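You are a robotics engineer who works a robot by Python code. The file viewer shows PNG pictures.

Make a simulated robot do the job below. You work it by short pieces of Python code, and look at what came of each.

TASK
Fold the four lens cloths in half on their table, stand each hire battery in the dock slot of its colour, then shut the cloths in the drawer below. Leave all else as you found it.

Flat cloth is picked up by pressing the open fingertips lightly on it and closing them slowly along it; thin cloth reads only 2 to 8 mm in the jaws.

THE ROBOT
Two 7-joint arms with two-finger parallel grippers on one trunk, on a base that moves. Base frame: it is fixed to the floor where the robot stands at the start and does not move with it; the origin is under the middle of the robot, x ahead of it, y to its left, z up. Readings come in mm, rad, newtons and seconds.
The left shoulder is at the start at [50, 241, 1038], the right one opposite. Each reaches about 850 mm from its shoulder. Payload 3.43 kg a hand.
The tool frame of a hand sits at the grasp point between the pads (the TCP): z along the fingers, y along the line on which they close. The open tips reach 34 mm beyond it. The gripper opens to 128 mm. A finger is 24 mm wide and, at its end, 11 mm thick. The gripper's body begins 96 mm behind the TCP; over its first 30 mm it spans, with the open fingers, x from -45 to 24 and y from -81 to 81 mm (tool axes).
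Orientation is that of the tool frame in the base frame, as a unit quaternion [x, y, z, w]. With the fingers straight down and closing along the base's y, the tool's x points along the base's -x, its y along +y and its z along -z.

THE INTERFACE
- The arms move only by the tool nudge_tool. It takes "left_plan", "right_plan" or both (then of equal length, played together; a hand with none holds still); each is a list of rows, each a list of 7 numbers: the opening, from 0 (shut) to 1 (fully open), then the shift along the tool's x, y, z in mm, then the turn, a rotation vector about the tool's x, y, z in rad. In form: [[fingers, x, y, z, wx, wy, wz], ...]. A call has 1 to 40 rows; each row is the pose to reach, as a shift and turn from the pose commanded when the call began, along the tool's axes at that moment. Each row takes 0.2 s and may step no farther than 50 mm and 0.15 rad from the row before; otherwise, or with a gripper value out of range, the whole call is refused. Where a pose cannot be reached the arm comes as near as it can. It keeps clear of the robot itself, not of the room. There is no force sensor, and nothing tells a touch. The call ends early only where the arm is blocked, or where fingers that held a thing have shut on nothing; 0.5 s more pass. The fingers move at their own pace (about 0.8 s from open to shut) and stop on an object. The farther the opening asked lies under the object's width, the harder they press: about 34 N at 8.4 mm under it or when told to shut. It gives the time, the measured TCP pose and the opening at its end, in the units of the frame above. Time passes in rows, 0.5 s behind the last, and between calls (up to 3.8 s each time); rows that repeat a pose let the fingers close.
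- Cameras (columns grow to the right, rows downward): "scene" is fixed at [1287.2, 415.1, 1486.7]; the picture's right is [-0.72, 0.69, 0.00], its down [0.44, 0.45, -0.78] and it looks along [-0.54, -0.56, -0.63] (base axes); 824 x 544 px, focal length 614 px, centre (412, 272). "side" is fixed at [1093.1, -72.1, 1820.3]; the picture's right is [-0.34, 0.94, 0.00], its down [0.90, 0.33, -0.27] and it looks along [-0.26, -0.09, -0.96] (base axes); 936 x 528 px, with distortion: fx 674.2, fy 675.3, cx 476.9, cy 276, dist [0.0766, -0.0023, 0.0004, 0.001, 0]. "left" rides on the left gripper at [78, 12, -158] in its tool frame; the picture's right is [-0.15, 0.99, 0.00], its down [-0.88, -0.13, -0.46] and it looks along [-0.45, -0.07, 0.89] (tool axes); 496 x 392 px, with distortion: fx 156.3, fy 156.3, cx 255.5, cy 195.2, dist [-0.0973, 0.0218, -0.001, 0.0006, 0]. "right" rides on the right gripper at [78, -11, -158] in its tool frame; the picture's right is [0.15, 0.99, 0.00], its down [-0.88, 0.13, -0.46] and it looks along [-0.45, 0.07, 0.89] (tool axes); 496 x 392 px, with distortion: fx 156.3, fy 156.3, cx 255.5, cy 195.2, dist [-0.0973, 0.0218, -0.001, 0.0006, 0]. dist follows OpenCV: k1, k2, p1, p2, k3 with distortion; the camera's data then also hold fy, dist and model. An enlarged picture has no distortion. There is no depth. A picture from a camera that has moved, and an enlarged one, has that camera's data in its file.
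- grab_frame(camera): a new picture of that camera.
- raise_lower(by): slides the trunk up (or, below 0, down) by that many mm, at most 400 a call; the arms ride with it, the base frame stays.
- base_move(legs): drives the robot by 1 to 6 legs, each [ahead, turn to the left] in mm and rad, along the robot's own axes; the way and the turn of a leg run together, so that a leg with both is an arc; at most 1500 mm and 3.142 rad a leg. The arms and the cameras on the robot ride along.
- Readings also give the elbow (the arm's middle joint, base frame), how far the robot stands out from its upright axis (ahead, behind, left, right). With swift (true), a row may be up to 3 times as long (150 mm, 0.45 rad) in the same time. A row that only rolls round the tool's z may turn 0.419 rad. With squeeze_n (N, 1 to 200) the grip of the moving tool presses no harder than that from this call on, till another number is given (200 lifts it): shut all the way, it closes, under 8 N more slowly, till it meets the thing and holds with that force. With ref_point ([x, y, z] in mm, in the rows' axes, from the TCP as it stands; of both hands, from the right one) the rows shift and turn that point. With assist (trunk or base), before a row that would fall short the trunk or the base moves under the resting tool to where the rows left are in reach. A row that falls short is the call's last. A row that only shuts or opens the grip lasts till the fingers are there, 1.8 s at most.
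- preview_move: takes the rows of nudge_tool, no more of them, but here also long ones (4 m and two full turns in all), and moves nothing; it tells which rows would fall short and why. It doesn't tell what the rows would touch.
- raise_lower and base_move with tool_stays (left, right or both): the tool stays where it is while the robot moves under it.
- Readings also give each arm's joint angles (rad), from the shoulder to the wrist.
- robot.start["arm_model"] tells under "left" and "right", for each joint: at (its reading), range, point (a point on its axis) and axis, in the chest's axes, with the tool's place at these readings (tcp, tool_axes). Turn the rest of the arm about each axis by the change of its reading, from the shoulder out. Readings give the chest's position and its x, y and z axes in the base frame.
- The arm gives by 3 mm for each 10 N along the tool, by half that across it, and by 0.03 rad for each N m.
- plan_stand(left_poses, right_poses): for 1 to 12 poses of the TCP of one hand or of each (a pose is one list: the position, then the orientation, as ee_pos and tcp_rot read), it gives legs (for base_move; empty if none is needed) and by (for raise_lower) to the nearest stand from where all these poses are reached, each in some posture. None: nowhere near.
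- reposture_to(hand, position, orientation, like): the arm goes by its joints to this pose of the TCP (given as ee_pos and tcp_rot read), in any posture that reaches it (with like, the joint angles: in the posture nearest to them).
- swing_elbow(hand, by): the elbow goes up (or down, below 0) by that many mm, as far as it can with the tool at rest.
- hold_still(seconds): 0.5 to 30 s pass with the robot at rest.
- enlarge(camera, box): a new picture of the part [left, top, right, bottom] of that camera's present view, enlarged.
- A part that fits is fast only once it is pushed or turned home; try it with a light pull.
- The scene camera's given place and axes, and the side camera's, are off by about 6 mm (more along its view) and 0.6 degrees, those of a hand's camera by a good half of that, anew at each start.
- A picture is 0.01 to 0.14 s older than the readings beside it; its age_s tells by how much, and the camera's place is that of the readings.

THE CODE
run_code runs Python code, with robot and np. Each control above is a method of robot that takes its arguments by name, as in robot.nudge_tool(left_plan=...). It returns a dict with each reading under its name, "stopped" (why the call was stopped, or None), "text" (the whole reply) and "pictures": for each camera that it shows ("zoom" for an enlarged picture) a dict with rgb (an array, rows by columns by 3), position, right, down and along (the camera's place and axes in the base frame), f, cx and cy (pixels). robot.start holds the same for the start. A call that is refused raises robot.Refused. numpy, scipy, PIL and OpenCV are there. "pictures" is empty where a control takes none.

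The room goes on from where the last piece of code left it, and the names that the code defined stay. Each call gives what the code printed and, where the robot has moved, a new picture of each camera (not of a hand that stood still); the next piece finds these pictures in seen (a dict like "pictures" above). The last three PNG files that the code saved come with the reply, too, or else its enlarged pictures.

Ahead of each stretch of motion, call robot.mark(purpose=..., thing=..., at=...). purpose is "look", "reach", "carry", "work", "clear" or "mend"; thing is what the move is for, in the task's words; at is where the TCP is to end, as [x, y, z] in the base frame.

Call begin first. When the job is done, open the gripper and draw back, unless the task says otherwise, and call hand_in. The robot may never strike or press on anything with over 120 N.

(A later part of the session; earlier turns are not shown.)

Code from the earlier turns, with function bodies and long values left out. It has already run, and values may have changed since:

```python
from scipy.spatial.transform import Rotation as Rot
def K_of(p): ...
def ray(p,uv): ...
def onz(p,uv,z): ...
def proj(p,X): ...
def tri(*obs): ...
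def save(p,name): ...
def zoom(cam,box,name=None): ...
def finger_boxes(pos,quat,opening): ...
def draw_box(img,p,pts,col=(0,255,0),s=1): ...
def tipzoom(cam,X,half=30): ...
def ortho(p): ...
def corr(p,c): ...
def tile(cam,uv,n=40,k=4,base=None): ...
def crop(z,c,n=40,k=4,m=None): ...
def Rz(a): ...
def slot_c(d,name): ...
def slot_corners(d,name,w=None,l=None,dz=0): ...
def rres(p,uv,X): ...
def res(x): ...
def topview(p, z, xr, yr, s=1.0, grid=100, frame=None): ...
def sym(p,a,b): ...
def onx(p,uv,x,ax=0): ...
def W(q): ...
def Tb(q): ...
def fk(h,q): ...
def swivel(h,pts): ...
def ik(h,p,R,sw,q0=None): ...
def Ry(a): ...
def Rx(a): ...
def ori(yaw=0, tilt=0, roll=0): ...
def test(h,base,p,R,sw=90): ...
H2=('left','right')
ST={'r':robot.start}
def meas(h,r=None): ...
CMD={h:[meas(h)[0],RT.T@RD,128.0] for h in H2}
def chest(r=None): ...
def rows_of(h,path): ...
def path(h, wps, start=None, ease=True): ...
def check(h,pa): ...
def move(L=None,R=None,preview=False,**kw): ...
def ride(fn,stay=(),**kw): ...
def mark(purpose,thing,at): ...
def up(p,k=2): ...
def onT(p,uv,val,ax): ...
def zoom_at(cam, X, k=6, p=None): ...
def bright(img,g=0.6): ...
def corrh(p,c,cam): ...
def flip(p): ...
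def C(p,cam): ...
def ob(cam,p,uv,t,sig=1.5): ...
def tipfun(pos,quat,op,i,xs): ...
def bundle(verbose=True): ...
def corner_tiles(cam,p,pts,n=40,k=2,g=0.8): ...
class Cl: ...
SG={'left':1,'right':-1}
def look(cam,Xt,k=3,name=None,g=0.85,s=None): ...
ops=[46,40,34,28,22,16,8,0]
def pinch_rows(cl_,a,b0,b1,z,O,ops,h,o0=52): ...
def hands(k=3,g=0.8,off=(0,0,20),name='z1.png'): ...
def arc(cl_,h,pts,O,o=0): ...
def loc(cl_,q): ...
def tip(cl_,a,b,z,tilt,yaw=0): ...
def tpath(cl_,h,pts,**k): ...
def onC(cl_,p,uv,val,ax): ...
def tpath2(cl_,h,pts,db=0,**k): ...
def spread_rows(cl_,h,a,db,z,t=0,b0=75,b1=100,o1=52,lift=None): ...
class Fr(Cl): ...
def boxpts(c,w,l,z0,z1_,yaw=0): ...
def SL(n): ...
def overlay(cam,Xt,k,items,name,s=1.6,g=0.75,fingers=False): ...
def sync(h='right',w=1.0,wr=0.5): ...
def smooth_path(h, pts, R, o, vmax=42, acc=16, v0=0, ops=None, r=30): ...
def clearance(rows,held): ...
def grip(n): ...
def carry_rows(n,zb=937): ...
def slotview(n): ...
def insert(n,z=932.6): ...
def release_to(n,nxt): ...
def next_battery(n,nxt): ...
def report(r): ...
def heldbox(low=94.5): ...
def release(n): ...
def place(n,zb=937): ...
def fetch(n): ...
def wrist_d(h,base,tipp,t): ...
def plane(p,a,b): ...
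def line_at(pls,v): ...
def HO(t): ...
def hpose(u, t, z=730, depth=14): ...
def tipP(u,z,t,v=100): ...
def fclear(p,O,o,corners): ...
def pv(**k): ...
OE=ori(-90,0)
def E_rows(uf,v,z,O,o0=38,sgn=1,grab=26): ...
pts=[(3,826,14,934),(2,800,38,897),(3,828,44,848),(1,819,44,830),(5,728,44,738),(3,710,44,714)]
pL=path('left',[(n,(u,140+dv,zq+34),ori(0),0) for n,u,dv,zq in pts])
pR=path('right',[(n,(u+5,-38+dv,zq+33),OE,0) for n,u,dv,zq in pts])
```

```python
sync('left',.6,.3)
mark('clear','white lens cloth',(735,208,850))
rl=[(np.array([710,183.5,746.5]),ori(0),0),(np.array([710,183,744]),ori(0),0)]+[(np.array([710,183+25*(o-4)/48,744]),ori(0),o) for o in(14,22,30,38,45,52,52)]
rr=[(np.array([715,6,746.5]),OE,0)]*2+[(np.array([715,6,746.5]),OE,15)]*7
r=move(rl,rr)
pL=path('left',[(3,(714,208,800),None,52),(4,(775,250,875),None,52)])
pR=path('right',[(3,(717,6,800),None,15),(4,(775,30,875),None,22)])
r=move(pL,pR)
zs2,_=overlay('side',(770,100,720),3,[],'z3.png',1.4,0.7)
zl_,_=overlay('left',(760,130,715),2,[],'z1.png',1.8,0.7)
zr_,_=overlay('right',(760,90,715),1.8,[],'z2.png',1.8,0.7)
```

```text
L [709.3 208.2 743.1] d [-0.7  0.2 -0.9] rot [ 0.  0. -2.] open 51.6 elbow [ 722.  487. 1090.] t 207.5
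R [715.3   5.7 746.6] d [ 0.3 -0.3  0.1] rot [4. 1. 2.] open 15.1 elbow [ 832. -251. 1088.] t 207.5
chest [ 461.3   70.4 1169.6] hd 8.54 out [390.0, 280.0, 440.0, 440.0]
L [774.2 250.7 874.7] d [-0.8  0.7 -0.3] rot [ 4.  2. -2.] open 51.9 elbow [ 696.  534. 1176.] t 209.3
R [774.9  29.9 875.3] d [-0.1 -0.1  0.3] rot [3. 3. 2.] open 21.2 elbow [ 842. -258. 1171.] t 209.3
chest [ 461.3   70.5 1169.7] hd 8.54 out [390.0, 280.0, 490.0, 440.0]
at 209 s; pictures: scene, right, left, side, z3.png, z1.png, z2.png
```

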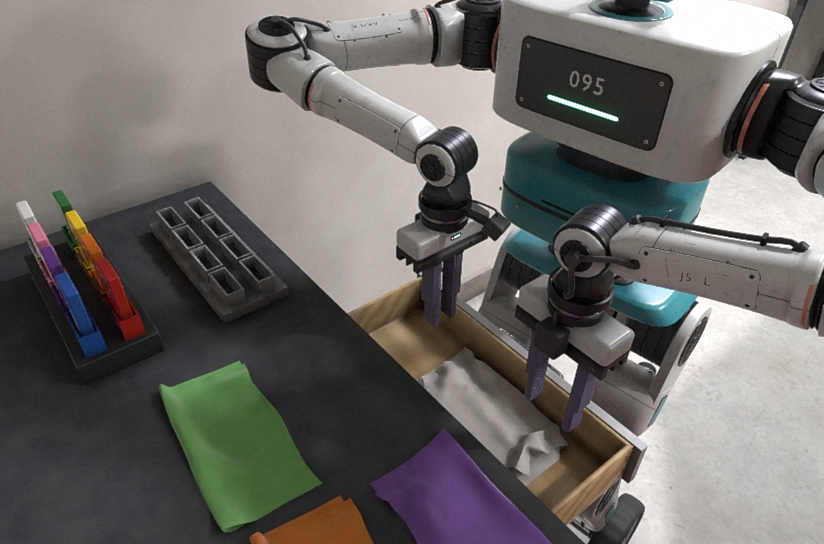

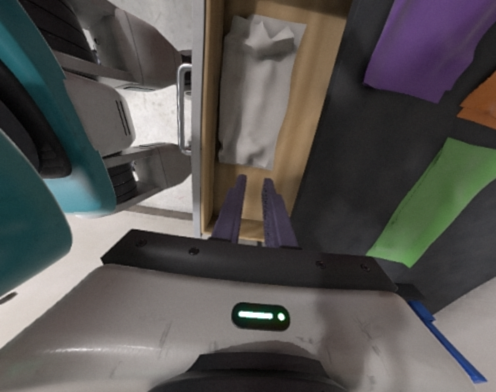

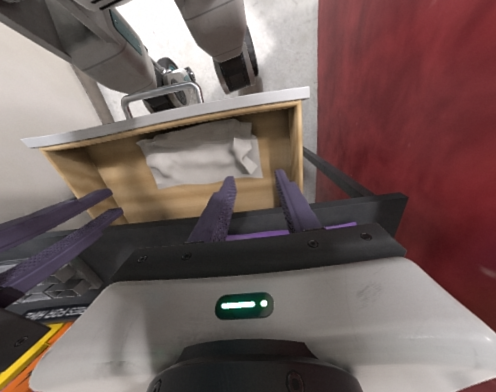

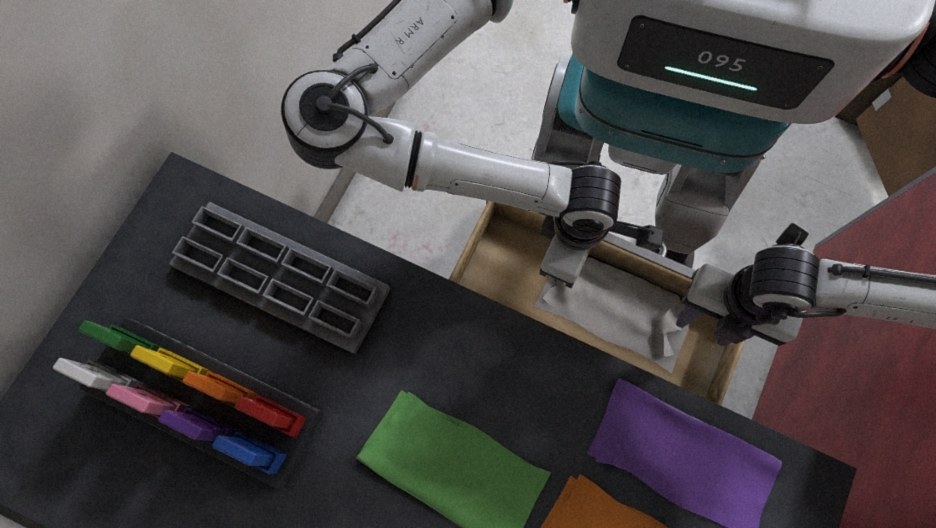

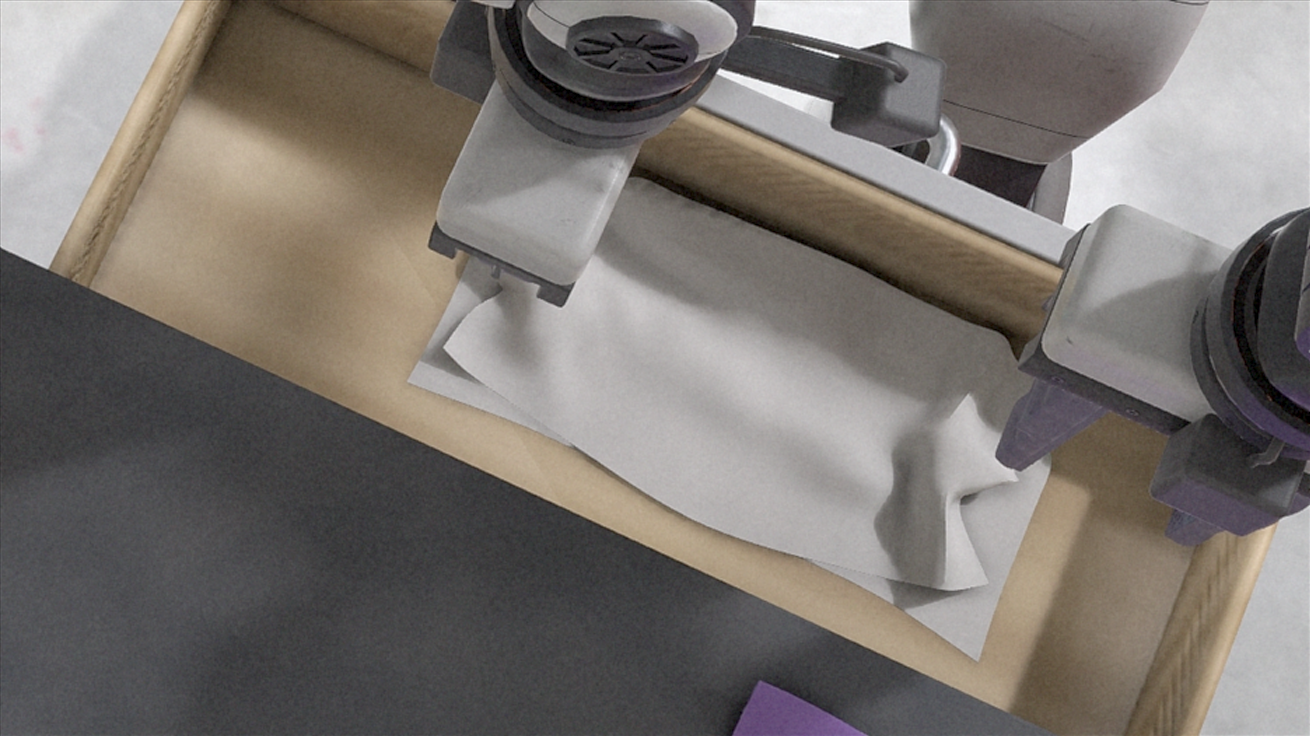

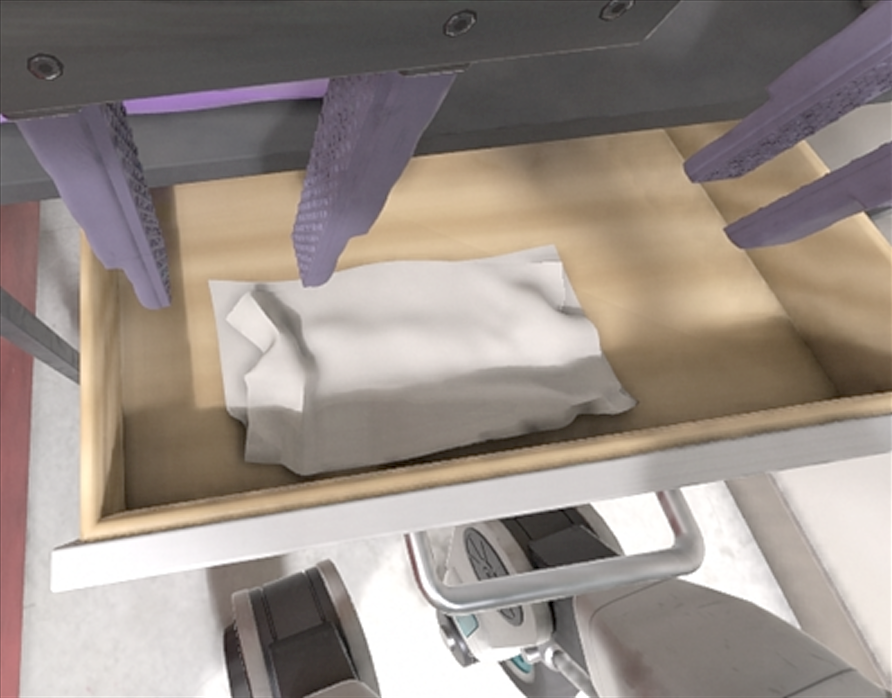

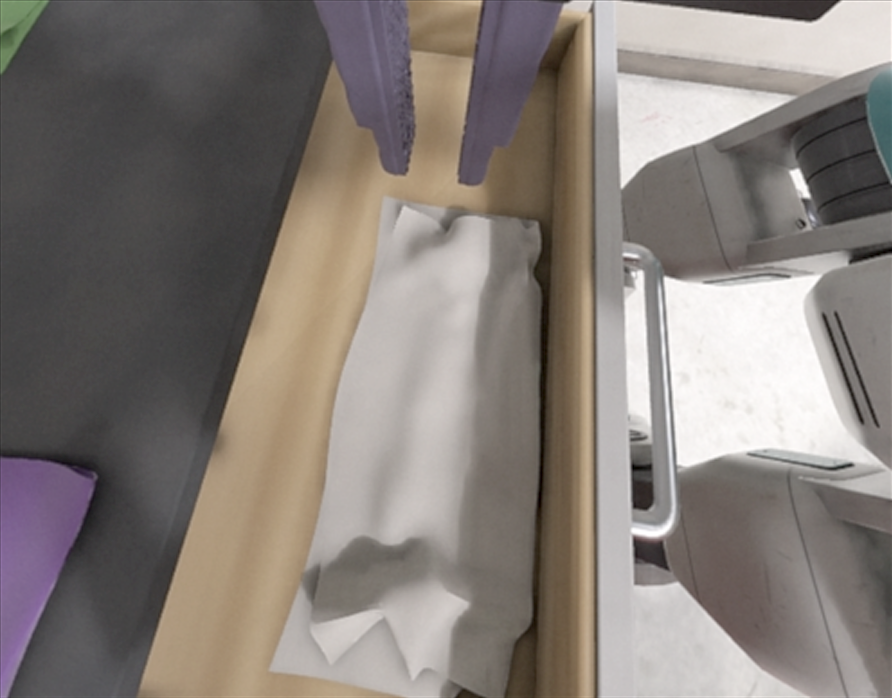

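```python
import inspect
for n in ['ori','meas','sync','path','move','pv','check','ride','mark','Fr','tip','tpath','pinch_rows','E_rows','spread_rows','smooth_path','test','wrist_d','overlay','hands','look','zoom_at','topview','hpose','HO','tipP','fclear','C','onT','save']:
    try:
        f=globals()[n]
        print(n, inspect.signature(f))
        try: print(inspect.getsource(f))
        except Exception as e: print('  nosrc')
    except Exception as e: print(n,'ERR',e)
print(CMD)
for c in ['scene','side']:
    r=robot.grab_frame(camera=c)
    from PIL import Image
    Image.fromarray(r['pictures'][c]['rgb']).save(f'/tmp/{c}.png')
print(r['text'][:3000])
```

```text
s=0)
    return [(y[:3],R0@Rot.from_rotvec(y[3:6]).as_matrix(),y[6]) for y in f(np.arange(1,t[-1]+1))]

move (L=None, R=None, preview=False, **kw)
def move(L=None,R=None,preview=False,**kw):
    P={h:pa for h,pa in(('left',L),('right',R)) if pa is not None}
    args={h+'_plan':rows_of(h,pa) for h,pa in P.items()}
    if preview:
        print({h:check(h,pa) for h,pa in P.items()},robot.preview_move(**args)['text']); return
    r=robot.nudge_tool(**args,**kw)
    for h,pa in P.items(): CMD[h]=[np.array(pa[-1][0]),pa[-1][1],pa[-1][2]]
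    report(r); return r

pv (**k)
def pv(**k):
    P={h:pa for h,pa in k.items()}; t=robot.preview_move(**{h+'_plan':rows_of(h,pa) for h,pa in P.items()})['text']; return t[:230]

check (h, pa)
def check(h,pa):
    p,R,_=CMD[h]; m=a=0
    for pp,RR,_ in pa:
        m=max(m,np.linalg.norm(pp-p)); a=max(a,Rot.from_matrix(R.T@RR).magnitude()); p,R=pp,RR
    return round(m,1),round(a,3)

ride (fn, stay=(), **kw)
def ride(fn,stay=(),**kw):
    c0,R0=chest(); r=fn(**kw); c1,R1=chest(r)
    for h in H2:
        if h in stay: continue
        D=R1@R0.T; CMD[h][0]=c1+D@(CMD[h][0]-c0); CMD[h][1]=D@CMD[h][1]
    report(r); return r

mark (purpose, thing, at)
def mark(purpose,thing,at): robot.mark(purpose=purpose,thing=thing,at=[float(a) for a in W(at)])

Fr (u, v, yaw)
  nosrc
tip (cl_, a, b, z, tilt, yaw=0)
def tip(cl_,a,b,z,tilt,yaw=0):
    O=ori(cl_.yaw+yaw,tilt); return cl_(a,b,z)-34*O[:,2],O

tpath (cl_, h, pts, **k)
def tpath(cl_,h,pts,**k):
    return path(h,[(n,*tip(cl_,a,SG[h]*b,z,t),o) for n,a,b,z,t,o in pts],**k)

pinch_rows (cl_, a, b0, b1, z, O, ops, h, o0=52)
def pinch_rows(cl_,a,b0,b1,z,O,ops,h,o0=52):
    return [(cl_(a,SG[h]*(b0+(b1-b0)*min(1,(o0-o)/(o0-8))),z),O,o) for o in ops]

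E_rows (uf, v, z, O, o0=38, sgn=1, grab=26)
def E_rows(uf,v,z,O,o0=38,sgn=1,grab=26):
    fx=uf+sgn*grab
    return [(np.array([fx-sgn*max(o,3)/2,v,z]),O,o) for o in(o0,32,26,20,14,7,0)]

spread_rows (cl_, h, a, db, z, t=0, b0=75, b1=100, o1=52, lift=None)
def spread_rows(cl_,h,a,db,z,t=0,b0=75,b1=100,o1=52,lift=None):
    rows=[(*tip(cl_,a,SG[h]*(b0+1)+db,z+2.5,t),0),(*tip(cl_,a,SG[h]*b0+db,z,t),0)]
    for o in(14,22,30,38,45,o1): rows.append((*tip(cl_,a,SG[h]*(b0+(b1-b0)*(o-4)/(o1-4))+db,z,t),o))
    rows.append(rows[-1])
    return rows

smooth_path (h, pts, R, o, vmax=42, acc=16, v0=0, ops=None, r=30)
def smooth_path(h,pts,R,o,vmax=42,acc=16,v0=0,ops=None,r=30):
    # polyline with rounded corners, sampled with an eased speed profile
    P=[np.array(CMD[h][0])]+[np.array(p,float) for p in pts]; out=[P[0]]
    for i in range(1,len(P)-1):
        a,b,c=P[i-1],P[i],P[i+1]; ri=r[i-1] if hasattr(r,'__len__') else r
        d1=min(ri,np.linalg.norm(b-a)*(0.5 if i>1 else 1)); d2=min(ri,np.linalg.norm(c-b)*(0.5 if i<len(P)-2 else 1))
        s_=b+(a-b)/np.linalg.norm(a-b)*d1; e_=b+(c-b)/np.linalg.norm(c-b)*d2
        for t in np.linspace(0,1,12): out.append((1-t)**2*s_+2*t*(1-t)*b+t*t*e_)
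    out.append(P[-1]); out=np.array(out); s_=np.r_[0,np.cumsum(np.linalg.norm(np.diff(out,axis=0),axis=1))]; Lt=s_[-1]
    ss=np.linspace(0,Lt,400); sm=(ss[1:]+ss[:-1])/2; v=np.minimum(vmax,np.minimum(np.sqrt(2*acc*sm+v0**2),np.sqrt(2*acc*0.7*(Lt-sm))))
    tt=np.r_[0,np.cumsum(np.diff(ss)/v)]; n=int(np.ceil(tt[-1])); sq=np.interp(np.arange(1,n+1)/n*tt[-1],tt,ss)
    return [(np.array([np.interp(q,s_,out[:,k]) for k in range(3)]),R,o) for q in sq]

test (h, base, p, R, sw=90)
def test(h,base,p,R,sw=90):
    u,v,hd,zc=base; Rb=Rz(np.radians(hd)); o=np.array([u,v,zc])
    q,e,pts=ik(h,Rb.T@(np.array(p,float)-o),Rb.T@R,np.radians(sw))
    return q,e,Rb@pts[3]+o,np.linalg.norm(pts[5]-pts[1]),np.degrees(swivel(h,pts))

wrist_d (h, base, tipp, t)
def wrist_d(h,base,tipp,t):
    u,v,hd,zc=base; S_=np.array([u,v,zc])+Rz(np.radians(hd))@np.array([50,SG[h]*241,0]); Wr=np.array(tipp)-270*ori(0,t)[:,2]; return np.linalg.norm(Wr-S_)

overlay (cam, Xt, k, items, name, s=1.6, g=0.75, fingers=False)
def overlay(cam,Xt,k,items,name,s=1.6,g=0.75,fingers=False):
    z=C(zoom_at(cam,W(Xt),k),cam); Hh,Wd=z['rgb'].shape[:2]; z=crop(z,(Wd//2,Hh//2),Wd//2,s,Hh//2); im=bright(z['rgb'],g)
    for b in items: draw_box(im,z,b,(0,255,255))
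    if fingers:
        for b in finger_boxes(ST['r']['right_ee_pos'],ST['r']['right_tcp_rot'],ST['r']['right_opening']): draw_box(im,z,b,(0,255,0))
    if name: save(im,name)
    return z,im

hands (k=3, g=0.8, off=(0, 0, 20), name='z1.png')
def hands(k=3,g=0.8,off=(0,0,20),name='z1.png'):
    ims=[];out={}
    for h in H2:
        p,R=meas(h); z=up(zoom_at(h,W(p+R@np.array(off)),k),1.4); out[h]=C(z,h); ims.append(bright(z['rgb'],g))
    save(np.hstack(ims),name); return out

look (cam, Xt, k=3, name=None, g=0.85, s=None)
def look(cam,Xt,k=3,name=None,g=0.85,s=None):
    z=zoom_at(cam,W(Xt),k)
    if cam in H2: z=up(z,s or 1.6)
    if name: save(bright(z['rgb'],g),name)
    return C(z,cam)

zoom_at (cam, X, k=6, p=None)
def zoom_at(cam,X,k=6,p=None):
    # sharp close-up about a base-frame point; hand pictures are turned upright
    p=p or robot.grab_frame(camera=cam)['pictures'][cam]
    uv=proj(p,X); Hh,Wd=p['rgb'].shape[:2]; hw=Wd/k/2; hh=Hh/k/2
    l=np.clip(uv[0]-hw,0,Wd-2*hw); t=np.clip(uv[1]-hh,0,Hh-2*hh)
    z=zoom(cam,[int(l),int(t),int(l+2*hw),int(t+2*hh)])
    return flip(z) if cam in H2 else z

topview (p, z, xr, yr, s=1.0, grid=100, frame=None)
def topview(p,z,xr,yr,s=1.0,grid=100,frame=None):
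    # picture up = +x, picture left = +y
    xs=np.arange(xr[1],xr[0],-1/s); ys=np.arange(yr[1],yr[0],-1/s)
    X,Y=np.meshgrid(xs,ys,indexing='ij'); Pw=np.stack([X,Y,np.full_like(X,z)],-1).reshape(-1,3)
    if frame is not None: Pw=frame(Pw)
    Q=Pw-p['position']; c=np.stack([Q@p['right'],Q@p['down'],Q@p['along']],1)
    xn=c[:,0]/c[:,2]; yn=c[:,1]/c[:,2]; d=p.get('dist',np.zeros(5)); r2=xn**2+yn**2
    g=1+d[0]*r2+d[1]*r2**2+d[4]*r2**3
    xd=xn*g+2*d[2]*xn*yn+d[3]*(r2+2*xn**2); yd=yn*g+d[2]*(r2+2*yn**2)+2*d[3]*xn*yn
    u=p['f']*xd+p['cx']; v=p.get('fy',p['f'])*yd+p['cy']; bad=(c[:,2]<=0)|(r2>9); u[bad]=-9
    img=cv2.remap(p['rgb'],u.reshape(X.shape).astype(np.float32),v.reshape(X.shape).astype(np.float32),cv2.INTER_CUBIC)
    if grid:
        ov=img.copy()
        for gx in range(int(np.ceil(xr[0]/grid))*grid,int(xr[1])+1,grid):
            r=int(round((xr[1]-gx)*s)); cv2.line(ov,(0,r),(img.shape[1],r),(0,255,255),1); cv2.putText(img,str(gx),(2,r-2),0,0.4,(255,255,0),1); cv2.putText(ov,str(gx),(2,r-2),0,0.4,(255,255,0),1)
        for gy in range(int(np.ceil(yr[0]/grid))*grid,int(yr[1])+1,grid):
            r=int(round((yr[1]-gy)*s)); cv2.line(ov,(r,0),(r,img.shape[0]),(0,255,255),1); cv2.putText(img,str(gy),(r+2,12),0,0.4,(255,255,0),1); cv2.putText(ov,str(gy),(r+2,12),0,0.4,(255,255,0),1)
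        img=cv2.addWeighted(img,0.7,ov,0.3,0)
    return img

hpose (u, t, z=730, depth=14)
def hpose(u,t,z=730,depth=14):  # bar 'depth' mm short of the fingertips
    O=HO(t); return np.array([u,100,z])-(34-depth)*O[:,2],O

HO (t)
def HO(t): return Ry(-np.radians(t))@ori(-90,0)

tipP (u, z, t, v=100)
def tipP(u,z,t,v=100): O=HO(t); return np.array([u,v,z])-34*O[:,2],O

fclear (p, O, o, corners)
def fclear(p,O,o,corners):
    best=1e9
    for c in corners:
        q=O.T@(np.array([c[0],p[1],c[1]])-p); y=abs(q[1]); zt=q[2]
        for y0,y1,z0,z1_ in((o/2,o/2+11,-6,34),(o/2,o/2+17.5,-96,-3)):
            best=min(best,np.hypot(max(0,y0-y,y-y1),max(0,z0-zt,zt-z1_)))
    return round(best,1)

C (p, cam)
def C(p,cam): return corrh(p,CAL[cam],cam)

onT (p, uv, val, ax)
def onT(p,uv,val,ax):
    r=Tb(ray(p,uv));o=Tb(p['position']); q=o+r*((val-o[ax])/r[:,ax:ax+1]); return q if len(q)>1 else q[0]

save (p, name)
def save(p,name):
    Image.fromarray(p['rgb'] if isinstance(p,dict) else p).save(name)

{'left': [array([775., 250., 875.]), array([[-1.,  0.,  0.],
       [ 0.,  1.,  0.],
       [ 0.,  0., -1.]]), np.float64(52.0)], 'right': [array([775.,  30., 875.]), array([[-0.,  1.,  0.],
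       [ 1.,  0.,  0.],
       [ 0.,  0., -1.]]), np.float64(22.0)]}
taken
at 209 s; pictures: scene.png, side.png
```

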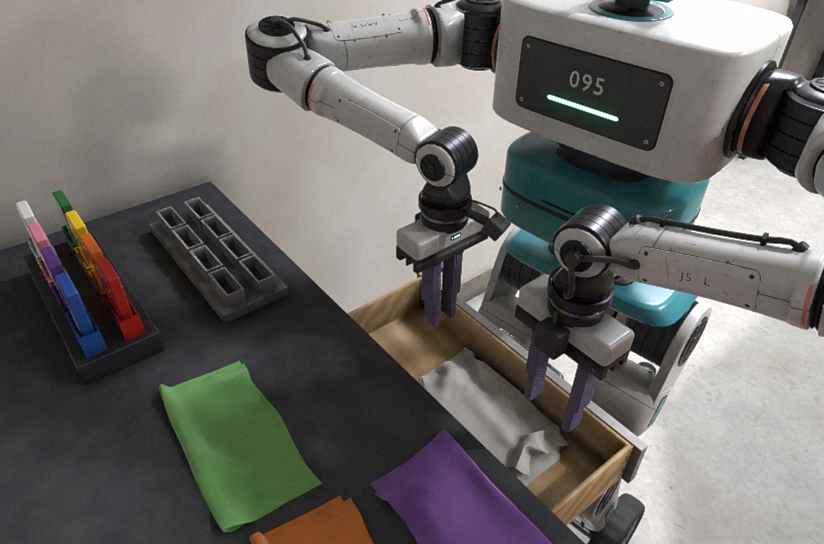

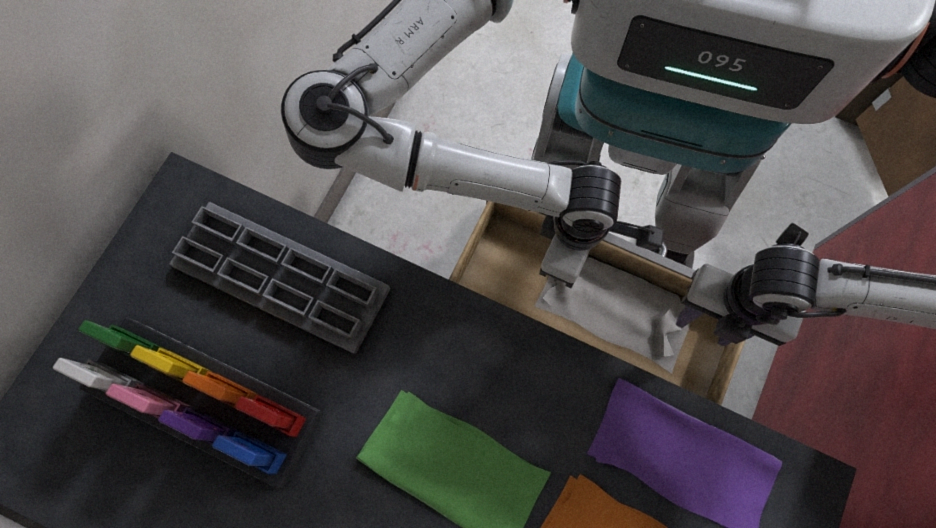

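```python
print(ops, SG)
z,im=overlay('side',(780,120,715),3,[], '/tmp/a.png', s=1.2)
z2,im=overlay('scene',(780,120,715),3,[], '/tmp/b.png', s=1.2)
print({k:(np.round(v,3) if not isinstance(v,(dict,str,type(None))) else '') for k,v in ST['r'].items() if k not in('pictures','text')})
```

```text
[46, 40, 34, 28, 22, 16, 8, 0] {'left': 1, 'right': -1}
{'stopped': '', 'time_s': np.float64(209.3), 'left_ee_pos': array([795.3, 172.3, 874.7]), 'left_tcp_rot': array([ 0.,  1., -0., -0.]), 'left_opening': np.float64(51.9), 'left_joint angles': array([ 1.6,  0.7, -1.8,  2.2,  1.5, -1.4,  1.4]), 'left_elbow': array([ 746.,  462., 1176.]), 'right_ee_pos': array([774. , -47.5, 875.3]), 'right_tcp_rot': array([ 0.7,  0.7,  0. , -0. ]), 'right_opening': np.float64(21.2), 'right_joint angles': array([ 1.6,  0.5, -1.8,  2.2, -1.7,  1.4,  0.3]), 'right_elbow': array([ 812., -341., 1171.]), "left joints allow a turn about the tool's z of": array([ 4.4, -1.6]), "right joints allow a turn about the tool's z of": array([ 2.8, -3.3]), 'trunk travel left (down, up)': array([-341.,   60.]), 'robot x, y, heading': array([470.4,  21.5,   0. ]), 'stands out': array([390., 280., 490., 440.]), 'chest position': array([ 466. ,   24.2, 1169.7]), 'chest axes': array([[ 1.,  0.,  0.],
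       [-0.,  1., -0.],
       [ 0.,  0.,  1.]])}
at 209 s; pictures: a.png, b.png
```

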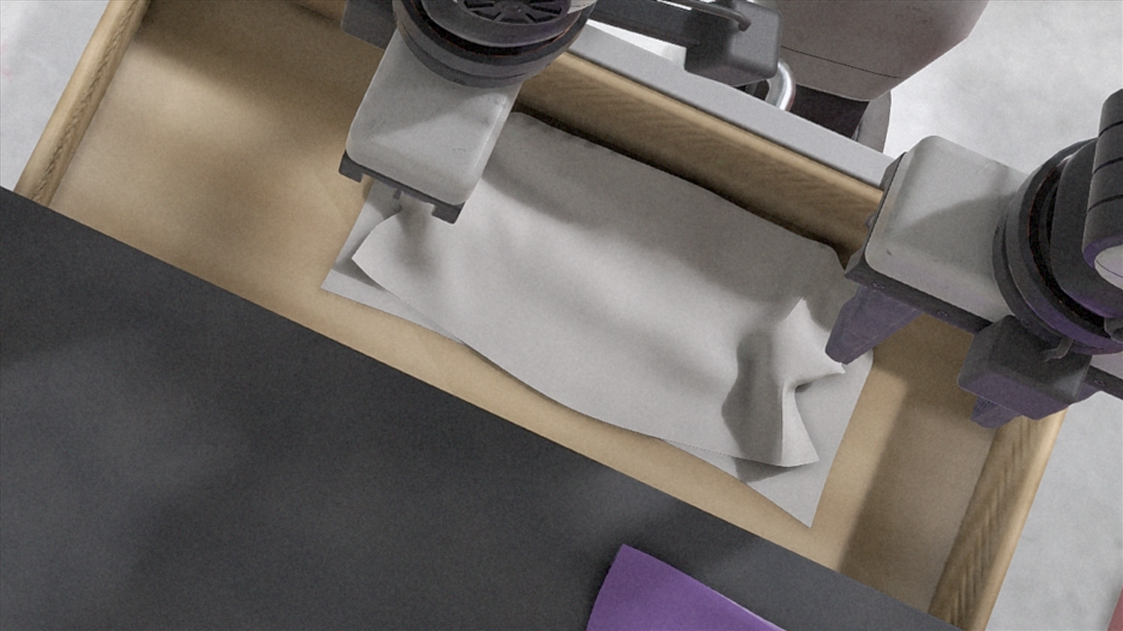

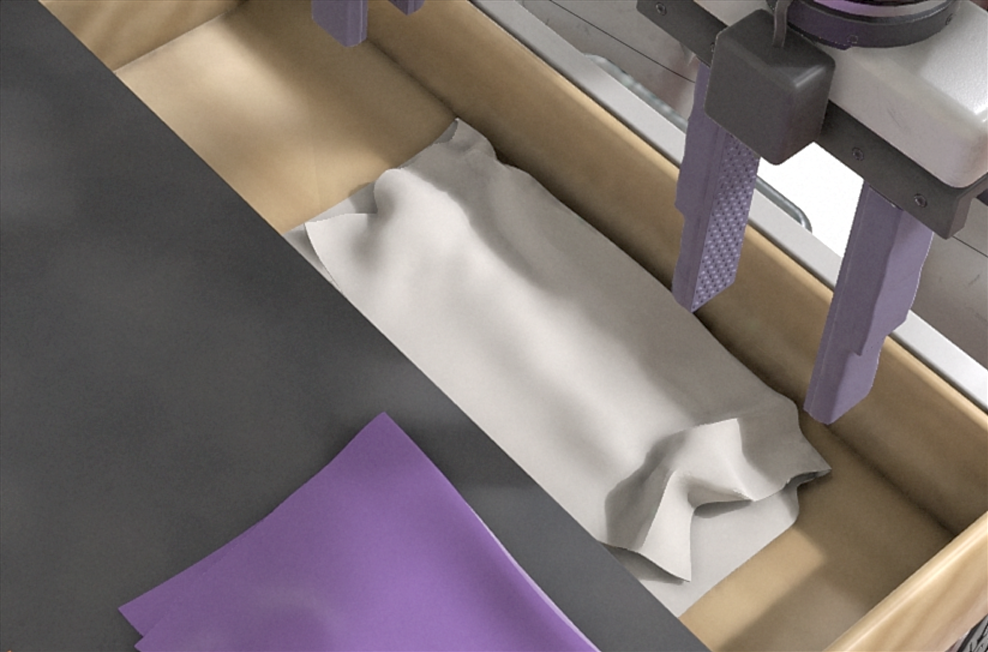

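```python
ps=C(robot.grab_frame(camera='side')['pictures']['side'],'side')
zs=C(zoom_at('side',W((950,300,802)),3.2),'side')
save(bright(topview(zs,803,(850,1060),(130,470),2.6,20,W),0.7),'/tmp/a.png')
zc=C(zoom_at('scene',W((950,250,802)),2.5),'scene')
save(bright(zc['rgb'],0.8),'/tmp/b.png')
fy=np.degrees(np.arctan2(-(895-885),424-173)); print('fold yaw',fy)
def uf(v): return 885+(v-173)*10/251
for yl,bl,br in((-90,388,209),(90,408,189),(90,398,199)):
    OL=ori(yl+fy); OR=ori(-90+fy)
    L=path('left',[(12,(uf(bl)+7,bl,860),OL,38),(2,(uf(bl)+7,bl,835),OL,38)])
    R=path('right',[(12,(uf(br)+7,br,860),OR,38),(2,(uf(br)+7,br,835),OR,38)])
    print(yl,check('left',L),check('right',R))
    try: print(robot.preview_move(left_plan=rows_of('left',L),right_plan=rows_of('right',R))['text'][:600])
    except Exception as e: print(e)
```

```text
fold yaw -2.2814937691254684
-90 (np.float64(23.1), 0.199) (np.float64(26.6), 0.005)
every row is in reach
90 (np.float64(25.1), 0.19) (np.float64(24.5), 0.005)
every row is in reach
90 (np.float64(24.1), 0.19) (np.float64(25.6), 0.005)
every row is in reach
at 209 s; pictures: scene, side, a.png, b.png
```

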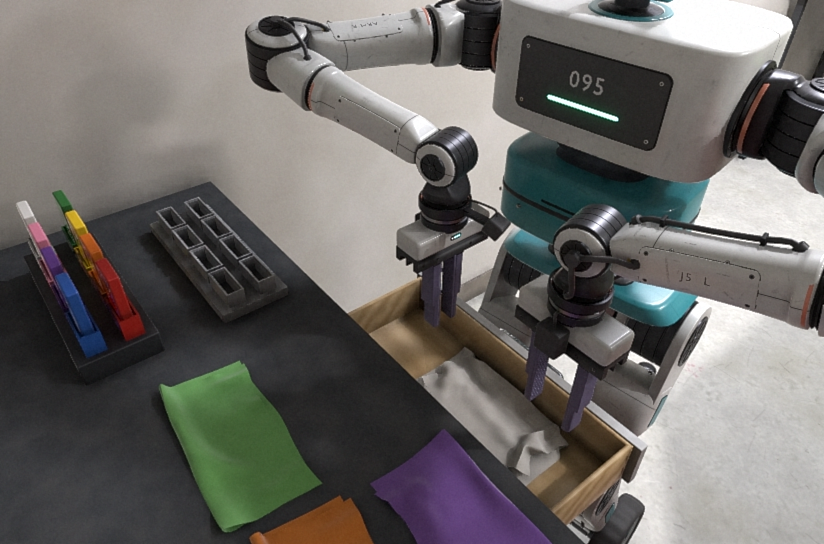

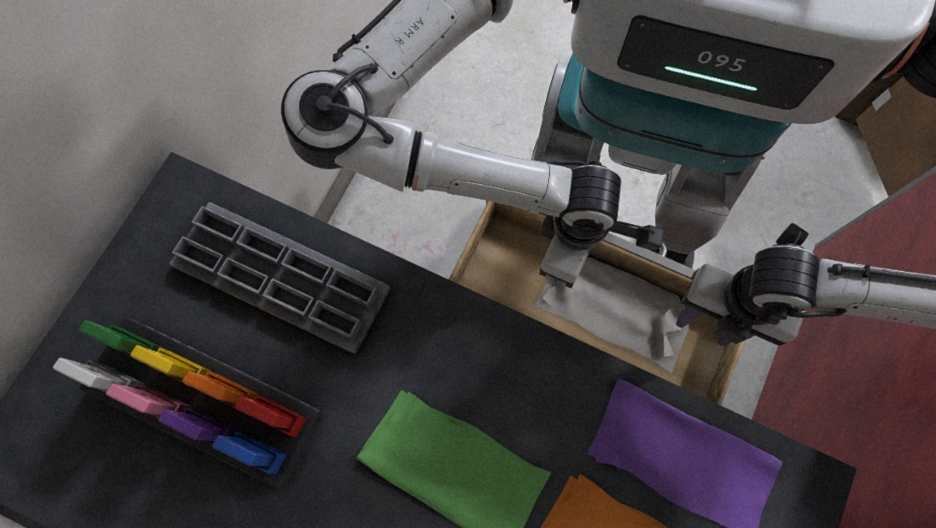

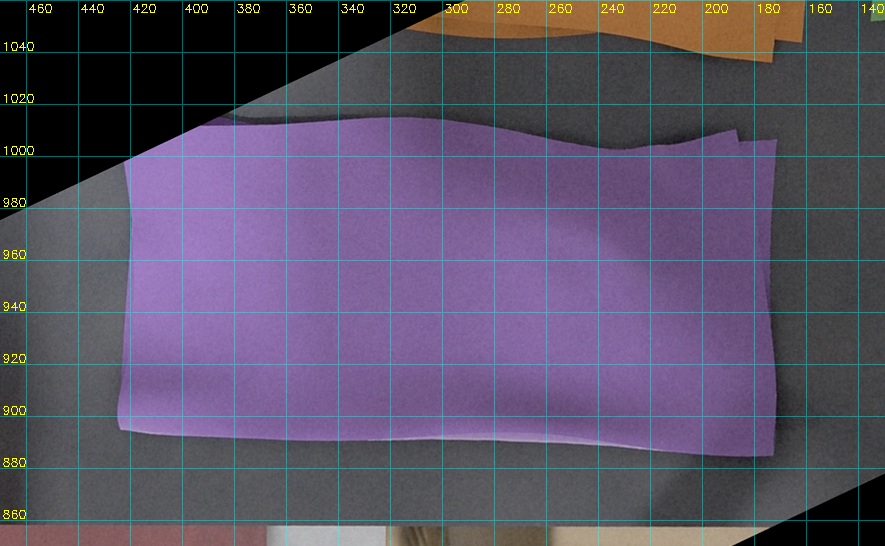

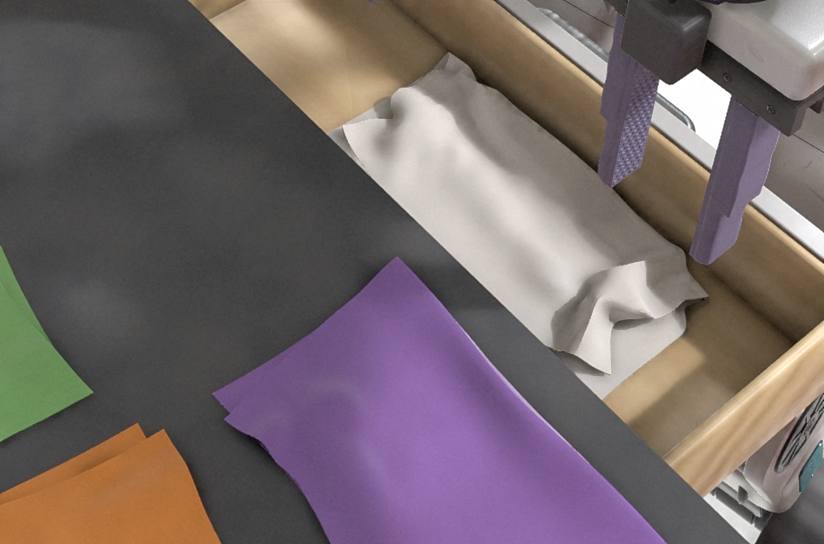

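```python
def prof(n,a=3,b=3):
    v=np.ones(n); v[:a]=np.arange(1,a+1)/(a+1); v[n-b:]=np.arange(b,0,-1)/(b+1); s=np.cumsum(v); return s/s[-1]
def reo(rows,R0,R1,n,a=2,b=2):
    s=np.r_[prof(n,a,b),np.ones(len(rows)-n)]; rv=Rot.from_matrix(R0.T@R1).as_rotvec()
    return [(p,R0@Rot.from_rotvec(rv*k).as_matrix(),o) for (p,_,o),k in zip(rows,s)]
OP=ori(-92)
ufL,ufR=892.5,886.3; vL,vR=388,209
eL=E_rows(ufL,vL,835.0,OP); eR=E_rows(ufR,vR,835.0,OP)
L=path('left',[(11,eL[0][0]+[0,0,24],None,38),(3,eL[0][0]+[0,0,4],None,38),(1,eL[0][0],None,38)])
L=reo(L,CMD['left'][1],OP,13)
R=path('right',[(12,eR[0][0]+[0,0,18],OP,38),(2,eR[0][0]+[0,0,4],None,38),(1,eR[0][0],None,38)])
print([round(l[0][1]-r[0][1]) for l,r in zip(L,R)])
L+=eL;R+=eR
move(L,R,preview=True)
# preview the lay too
st={h:[x[-1][0],x[-1][1],0] for h,x in(('left',L),('right',R))}
def both(pts,vs):
    return {h:path(h,[(n,(u,vc+SG[h]*89.5,z+34),ori(-90),0) for n,u,vc,z in pts],start=st[h]) for h in H2}
b=both([(3,900,290,930),(4,820,160,930),(3,820,160,830),(4,720,160,720)],None)
print(pv(left=L+b['left'],right=R+b['right']))
```

```text
[220, 219, 217, 215, 212, 209, 205, 200, 195, 189, 183, 179, 179, 179, 179]
{'left': (np.float64(25.3), 0.146), 'right': (np.float64(26.7), 0.004)} every row is in reach
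every row is in reach
at 209 s; pictures: scene, side
```

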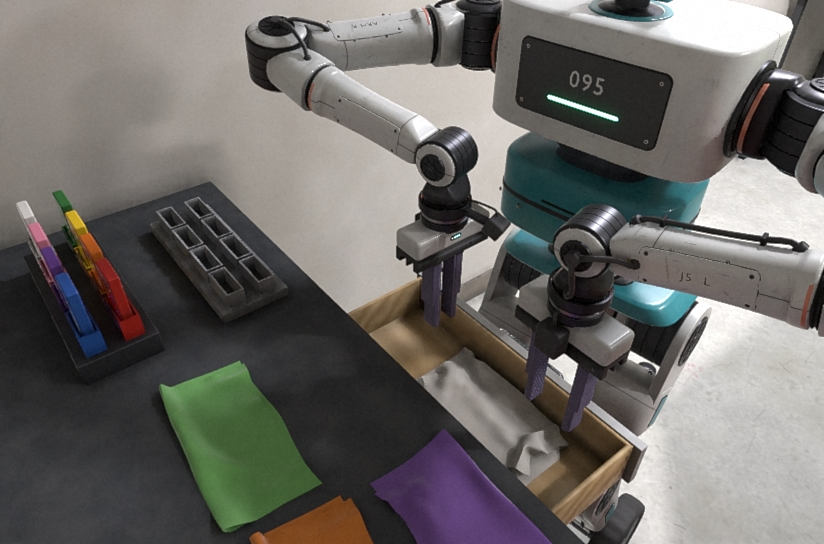

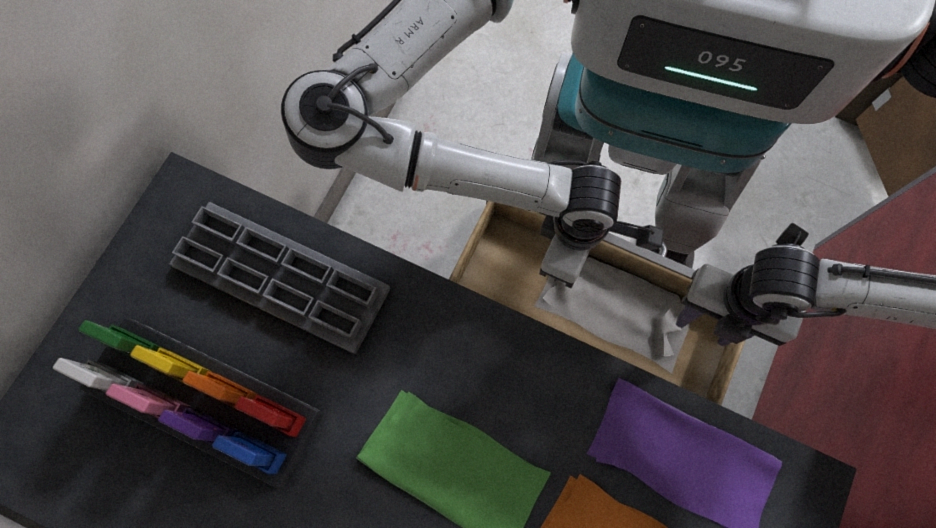

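```python
mark('reach','purple lens cloth',eR[-1][0])
r=move(L,R)
z=hands(3,0.8,(0,0,25),'/tmp/z1.png')
z2,im=overlay('scene',(910,280,810),3,[], '/tmp/b.png', s=1.2)
```

```text
L [914.1 387.4 835.4] d [-2.9 -0.6  0.4] rot [2. 4. 3.] open 7.5 elbow [ 680.  549. 1163.] t 214.2
R [909.8 209.1 835.5] d [-1.   0.1  0.5] rot [ 3.  3. -3.] open 7.5 elbow [ 844.  -77. 1135.] t 214.2
chest [ 460.4   70.2 1170.2] hd 8.54 out [560.0, 280.0, 510.0, 300.0]
at 214 s; pictures: scene, right, left, side, z1.png, b.png
```

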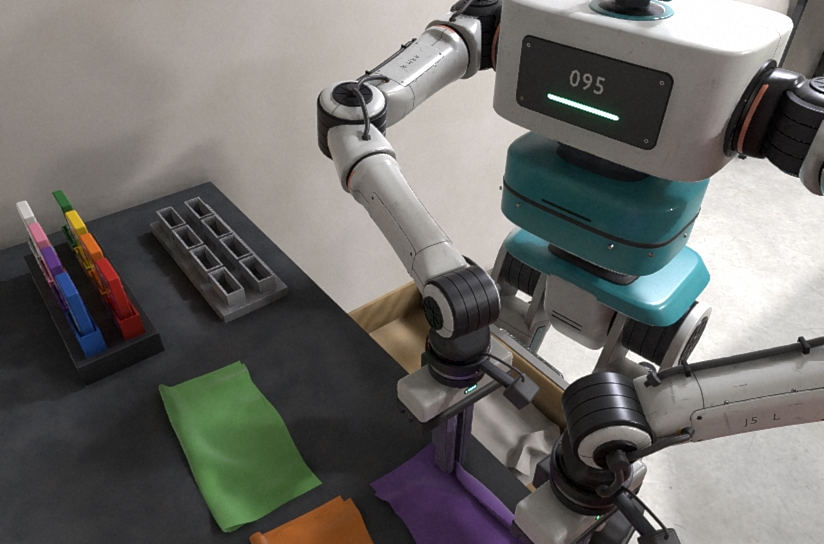

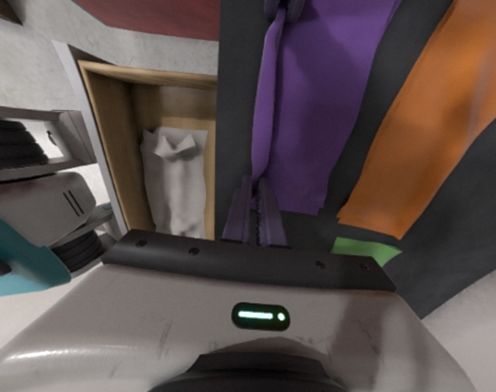

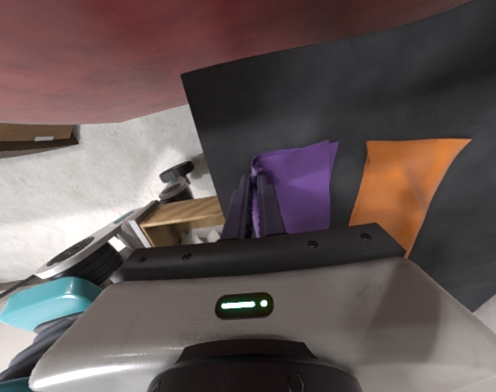

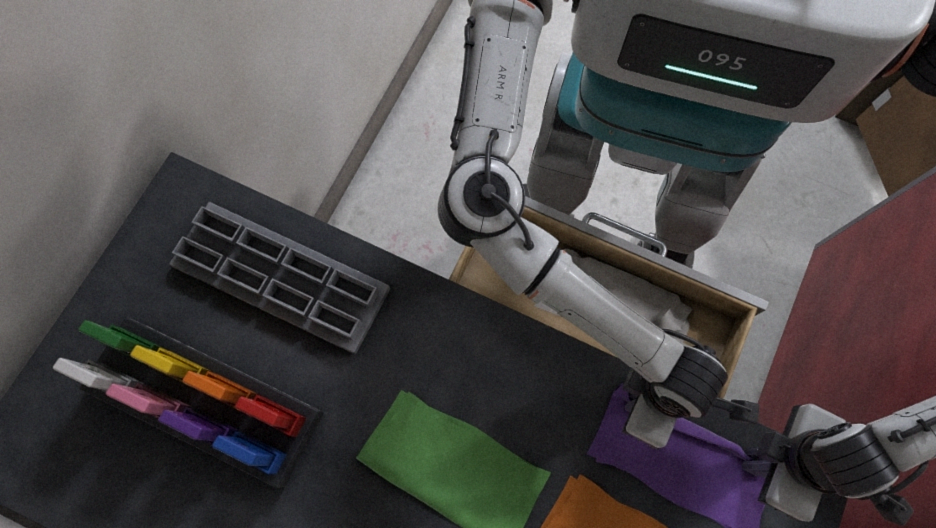

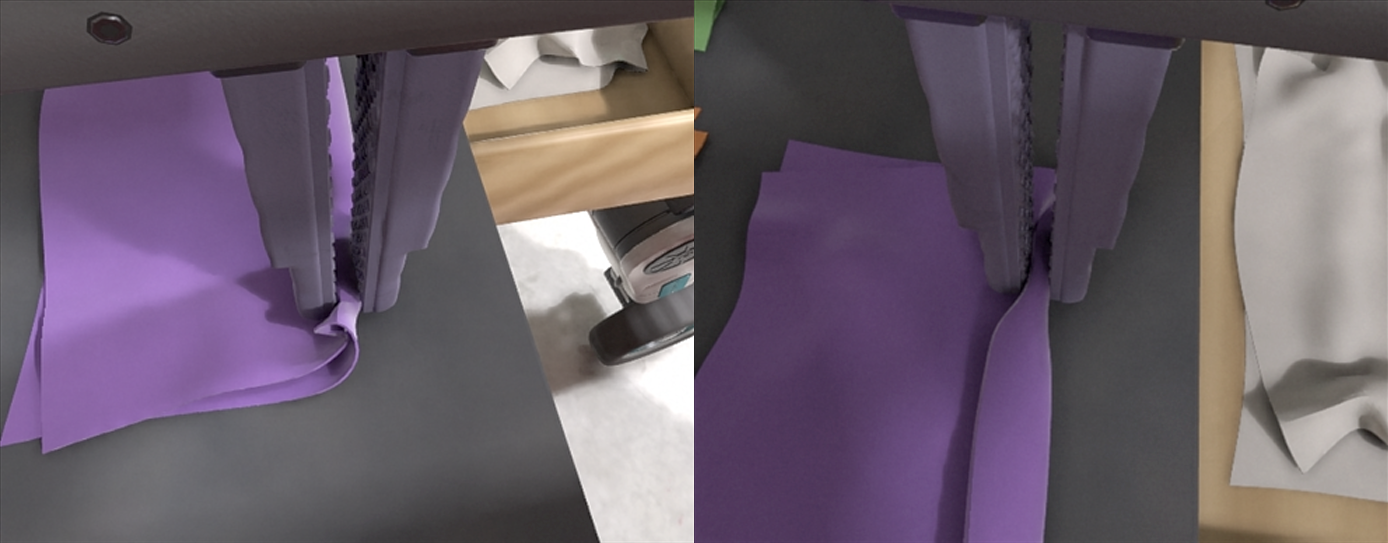

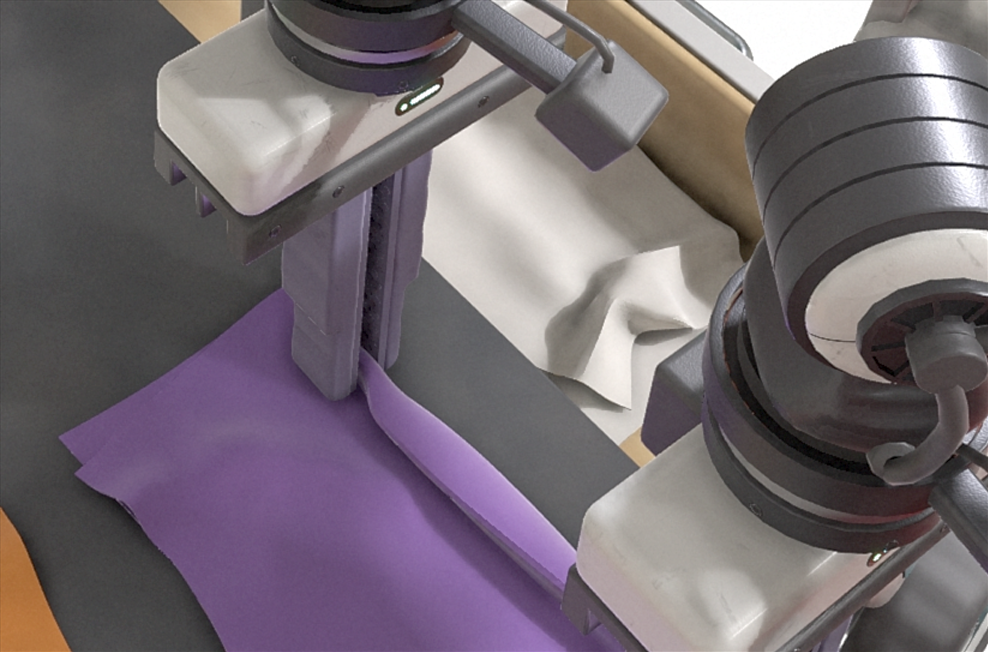

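```python
OD=ori(-90)
def pair(pts,half=89.5,O=OD,o=0):
    # pts: (n,u,v_centre,z_tip,skew)
    return [path(h,[(n,(u+SG[h]*sk,vc+SG[h]*half,z+34),O,o) for n,u,vc,z,sk in pts]) for h in H2]
L,R=pair([(3,913,298,835,3),(3,902,285,895,2),(4,860,200,925,1),(5,822,70,915,0)])
move(L,R,preview=True)
mark('carry','purple lens cloth',(722,-20,755))
r=move(L,R)
z=hands(2.2,0.8,(0,0,70),'/tmp/z1.png')
z2,im=overlay('scene',(820,70,820),2.6,[], '/tmp/b.png', s=1.2)
```

```text
{'left': (np.float64(35.7), 0.017), 'right': (np.float64(35.6), 0.017)} every row is in reach
L [822.  158.9 948.2] d [-0.  -0.6 -0.8] rot [ 1.  1. -4.] open 6.4 elbow [ 751.  448. 1226.] t 217.7
R [822.1 -19.6 948.7] d [ 0.1 -0.1 -0.3] rot [-1.  1.  2.] open 6.4 elbow [ 812. -320. 1201.] t 217.7
chest [ 461.5   70.4 1170.8] hd 8.54 out [440.0, 280.0, 390.0, 500.0]
at 218 s; pictures: scene, right, left, side, z1.png, b.png
```

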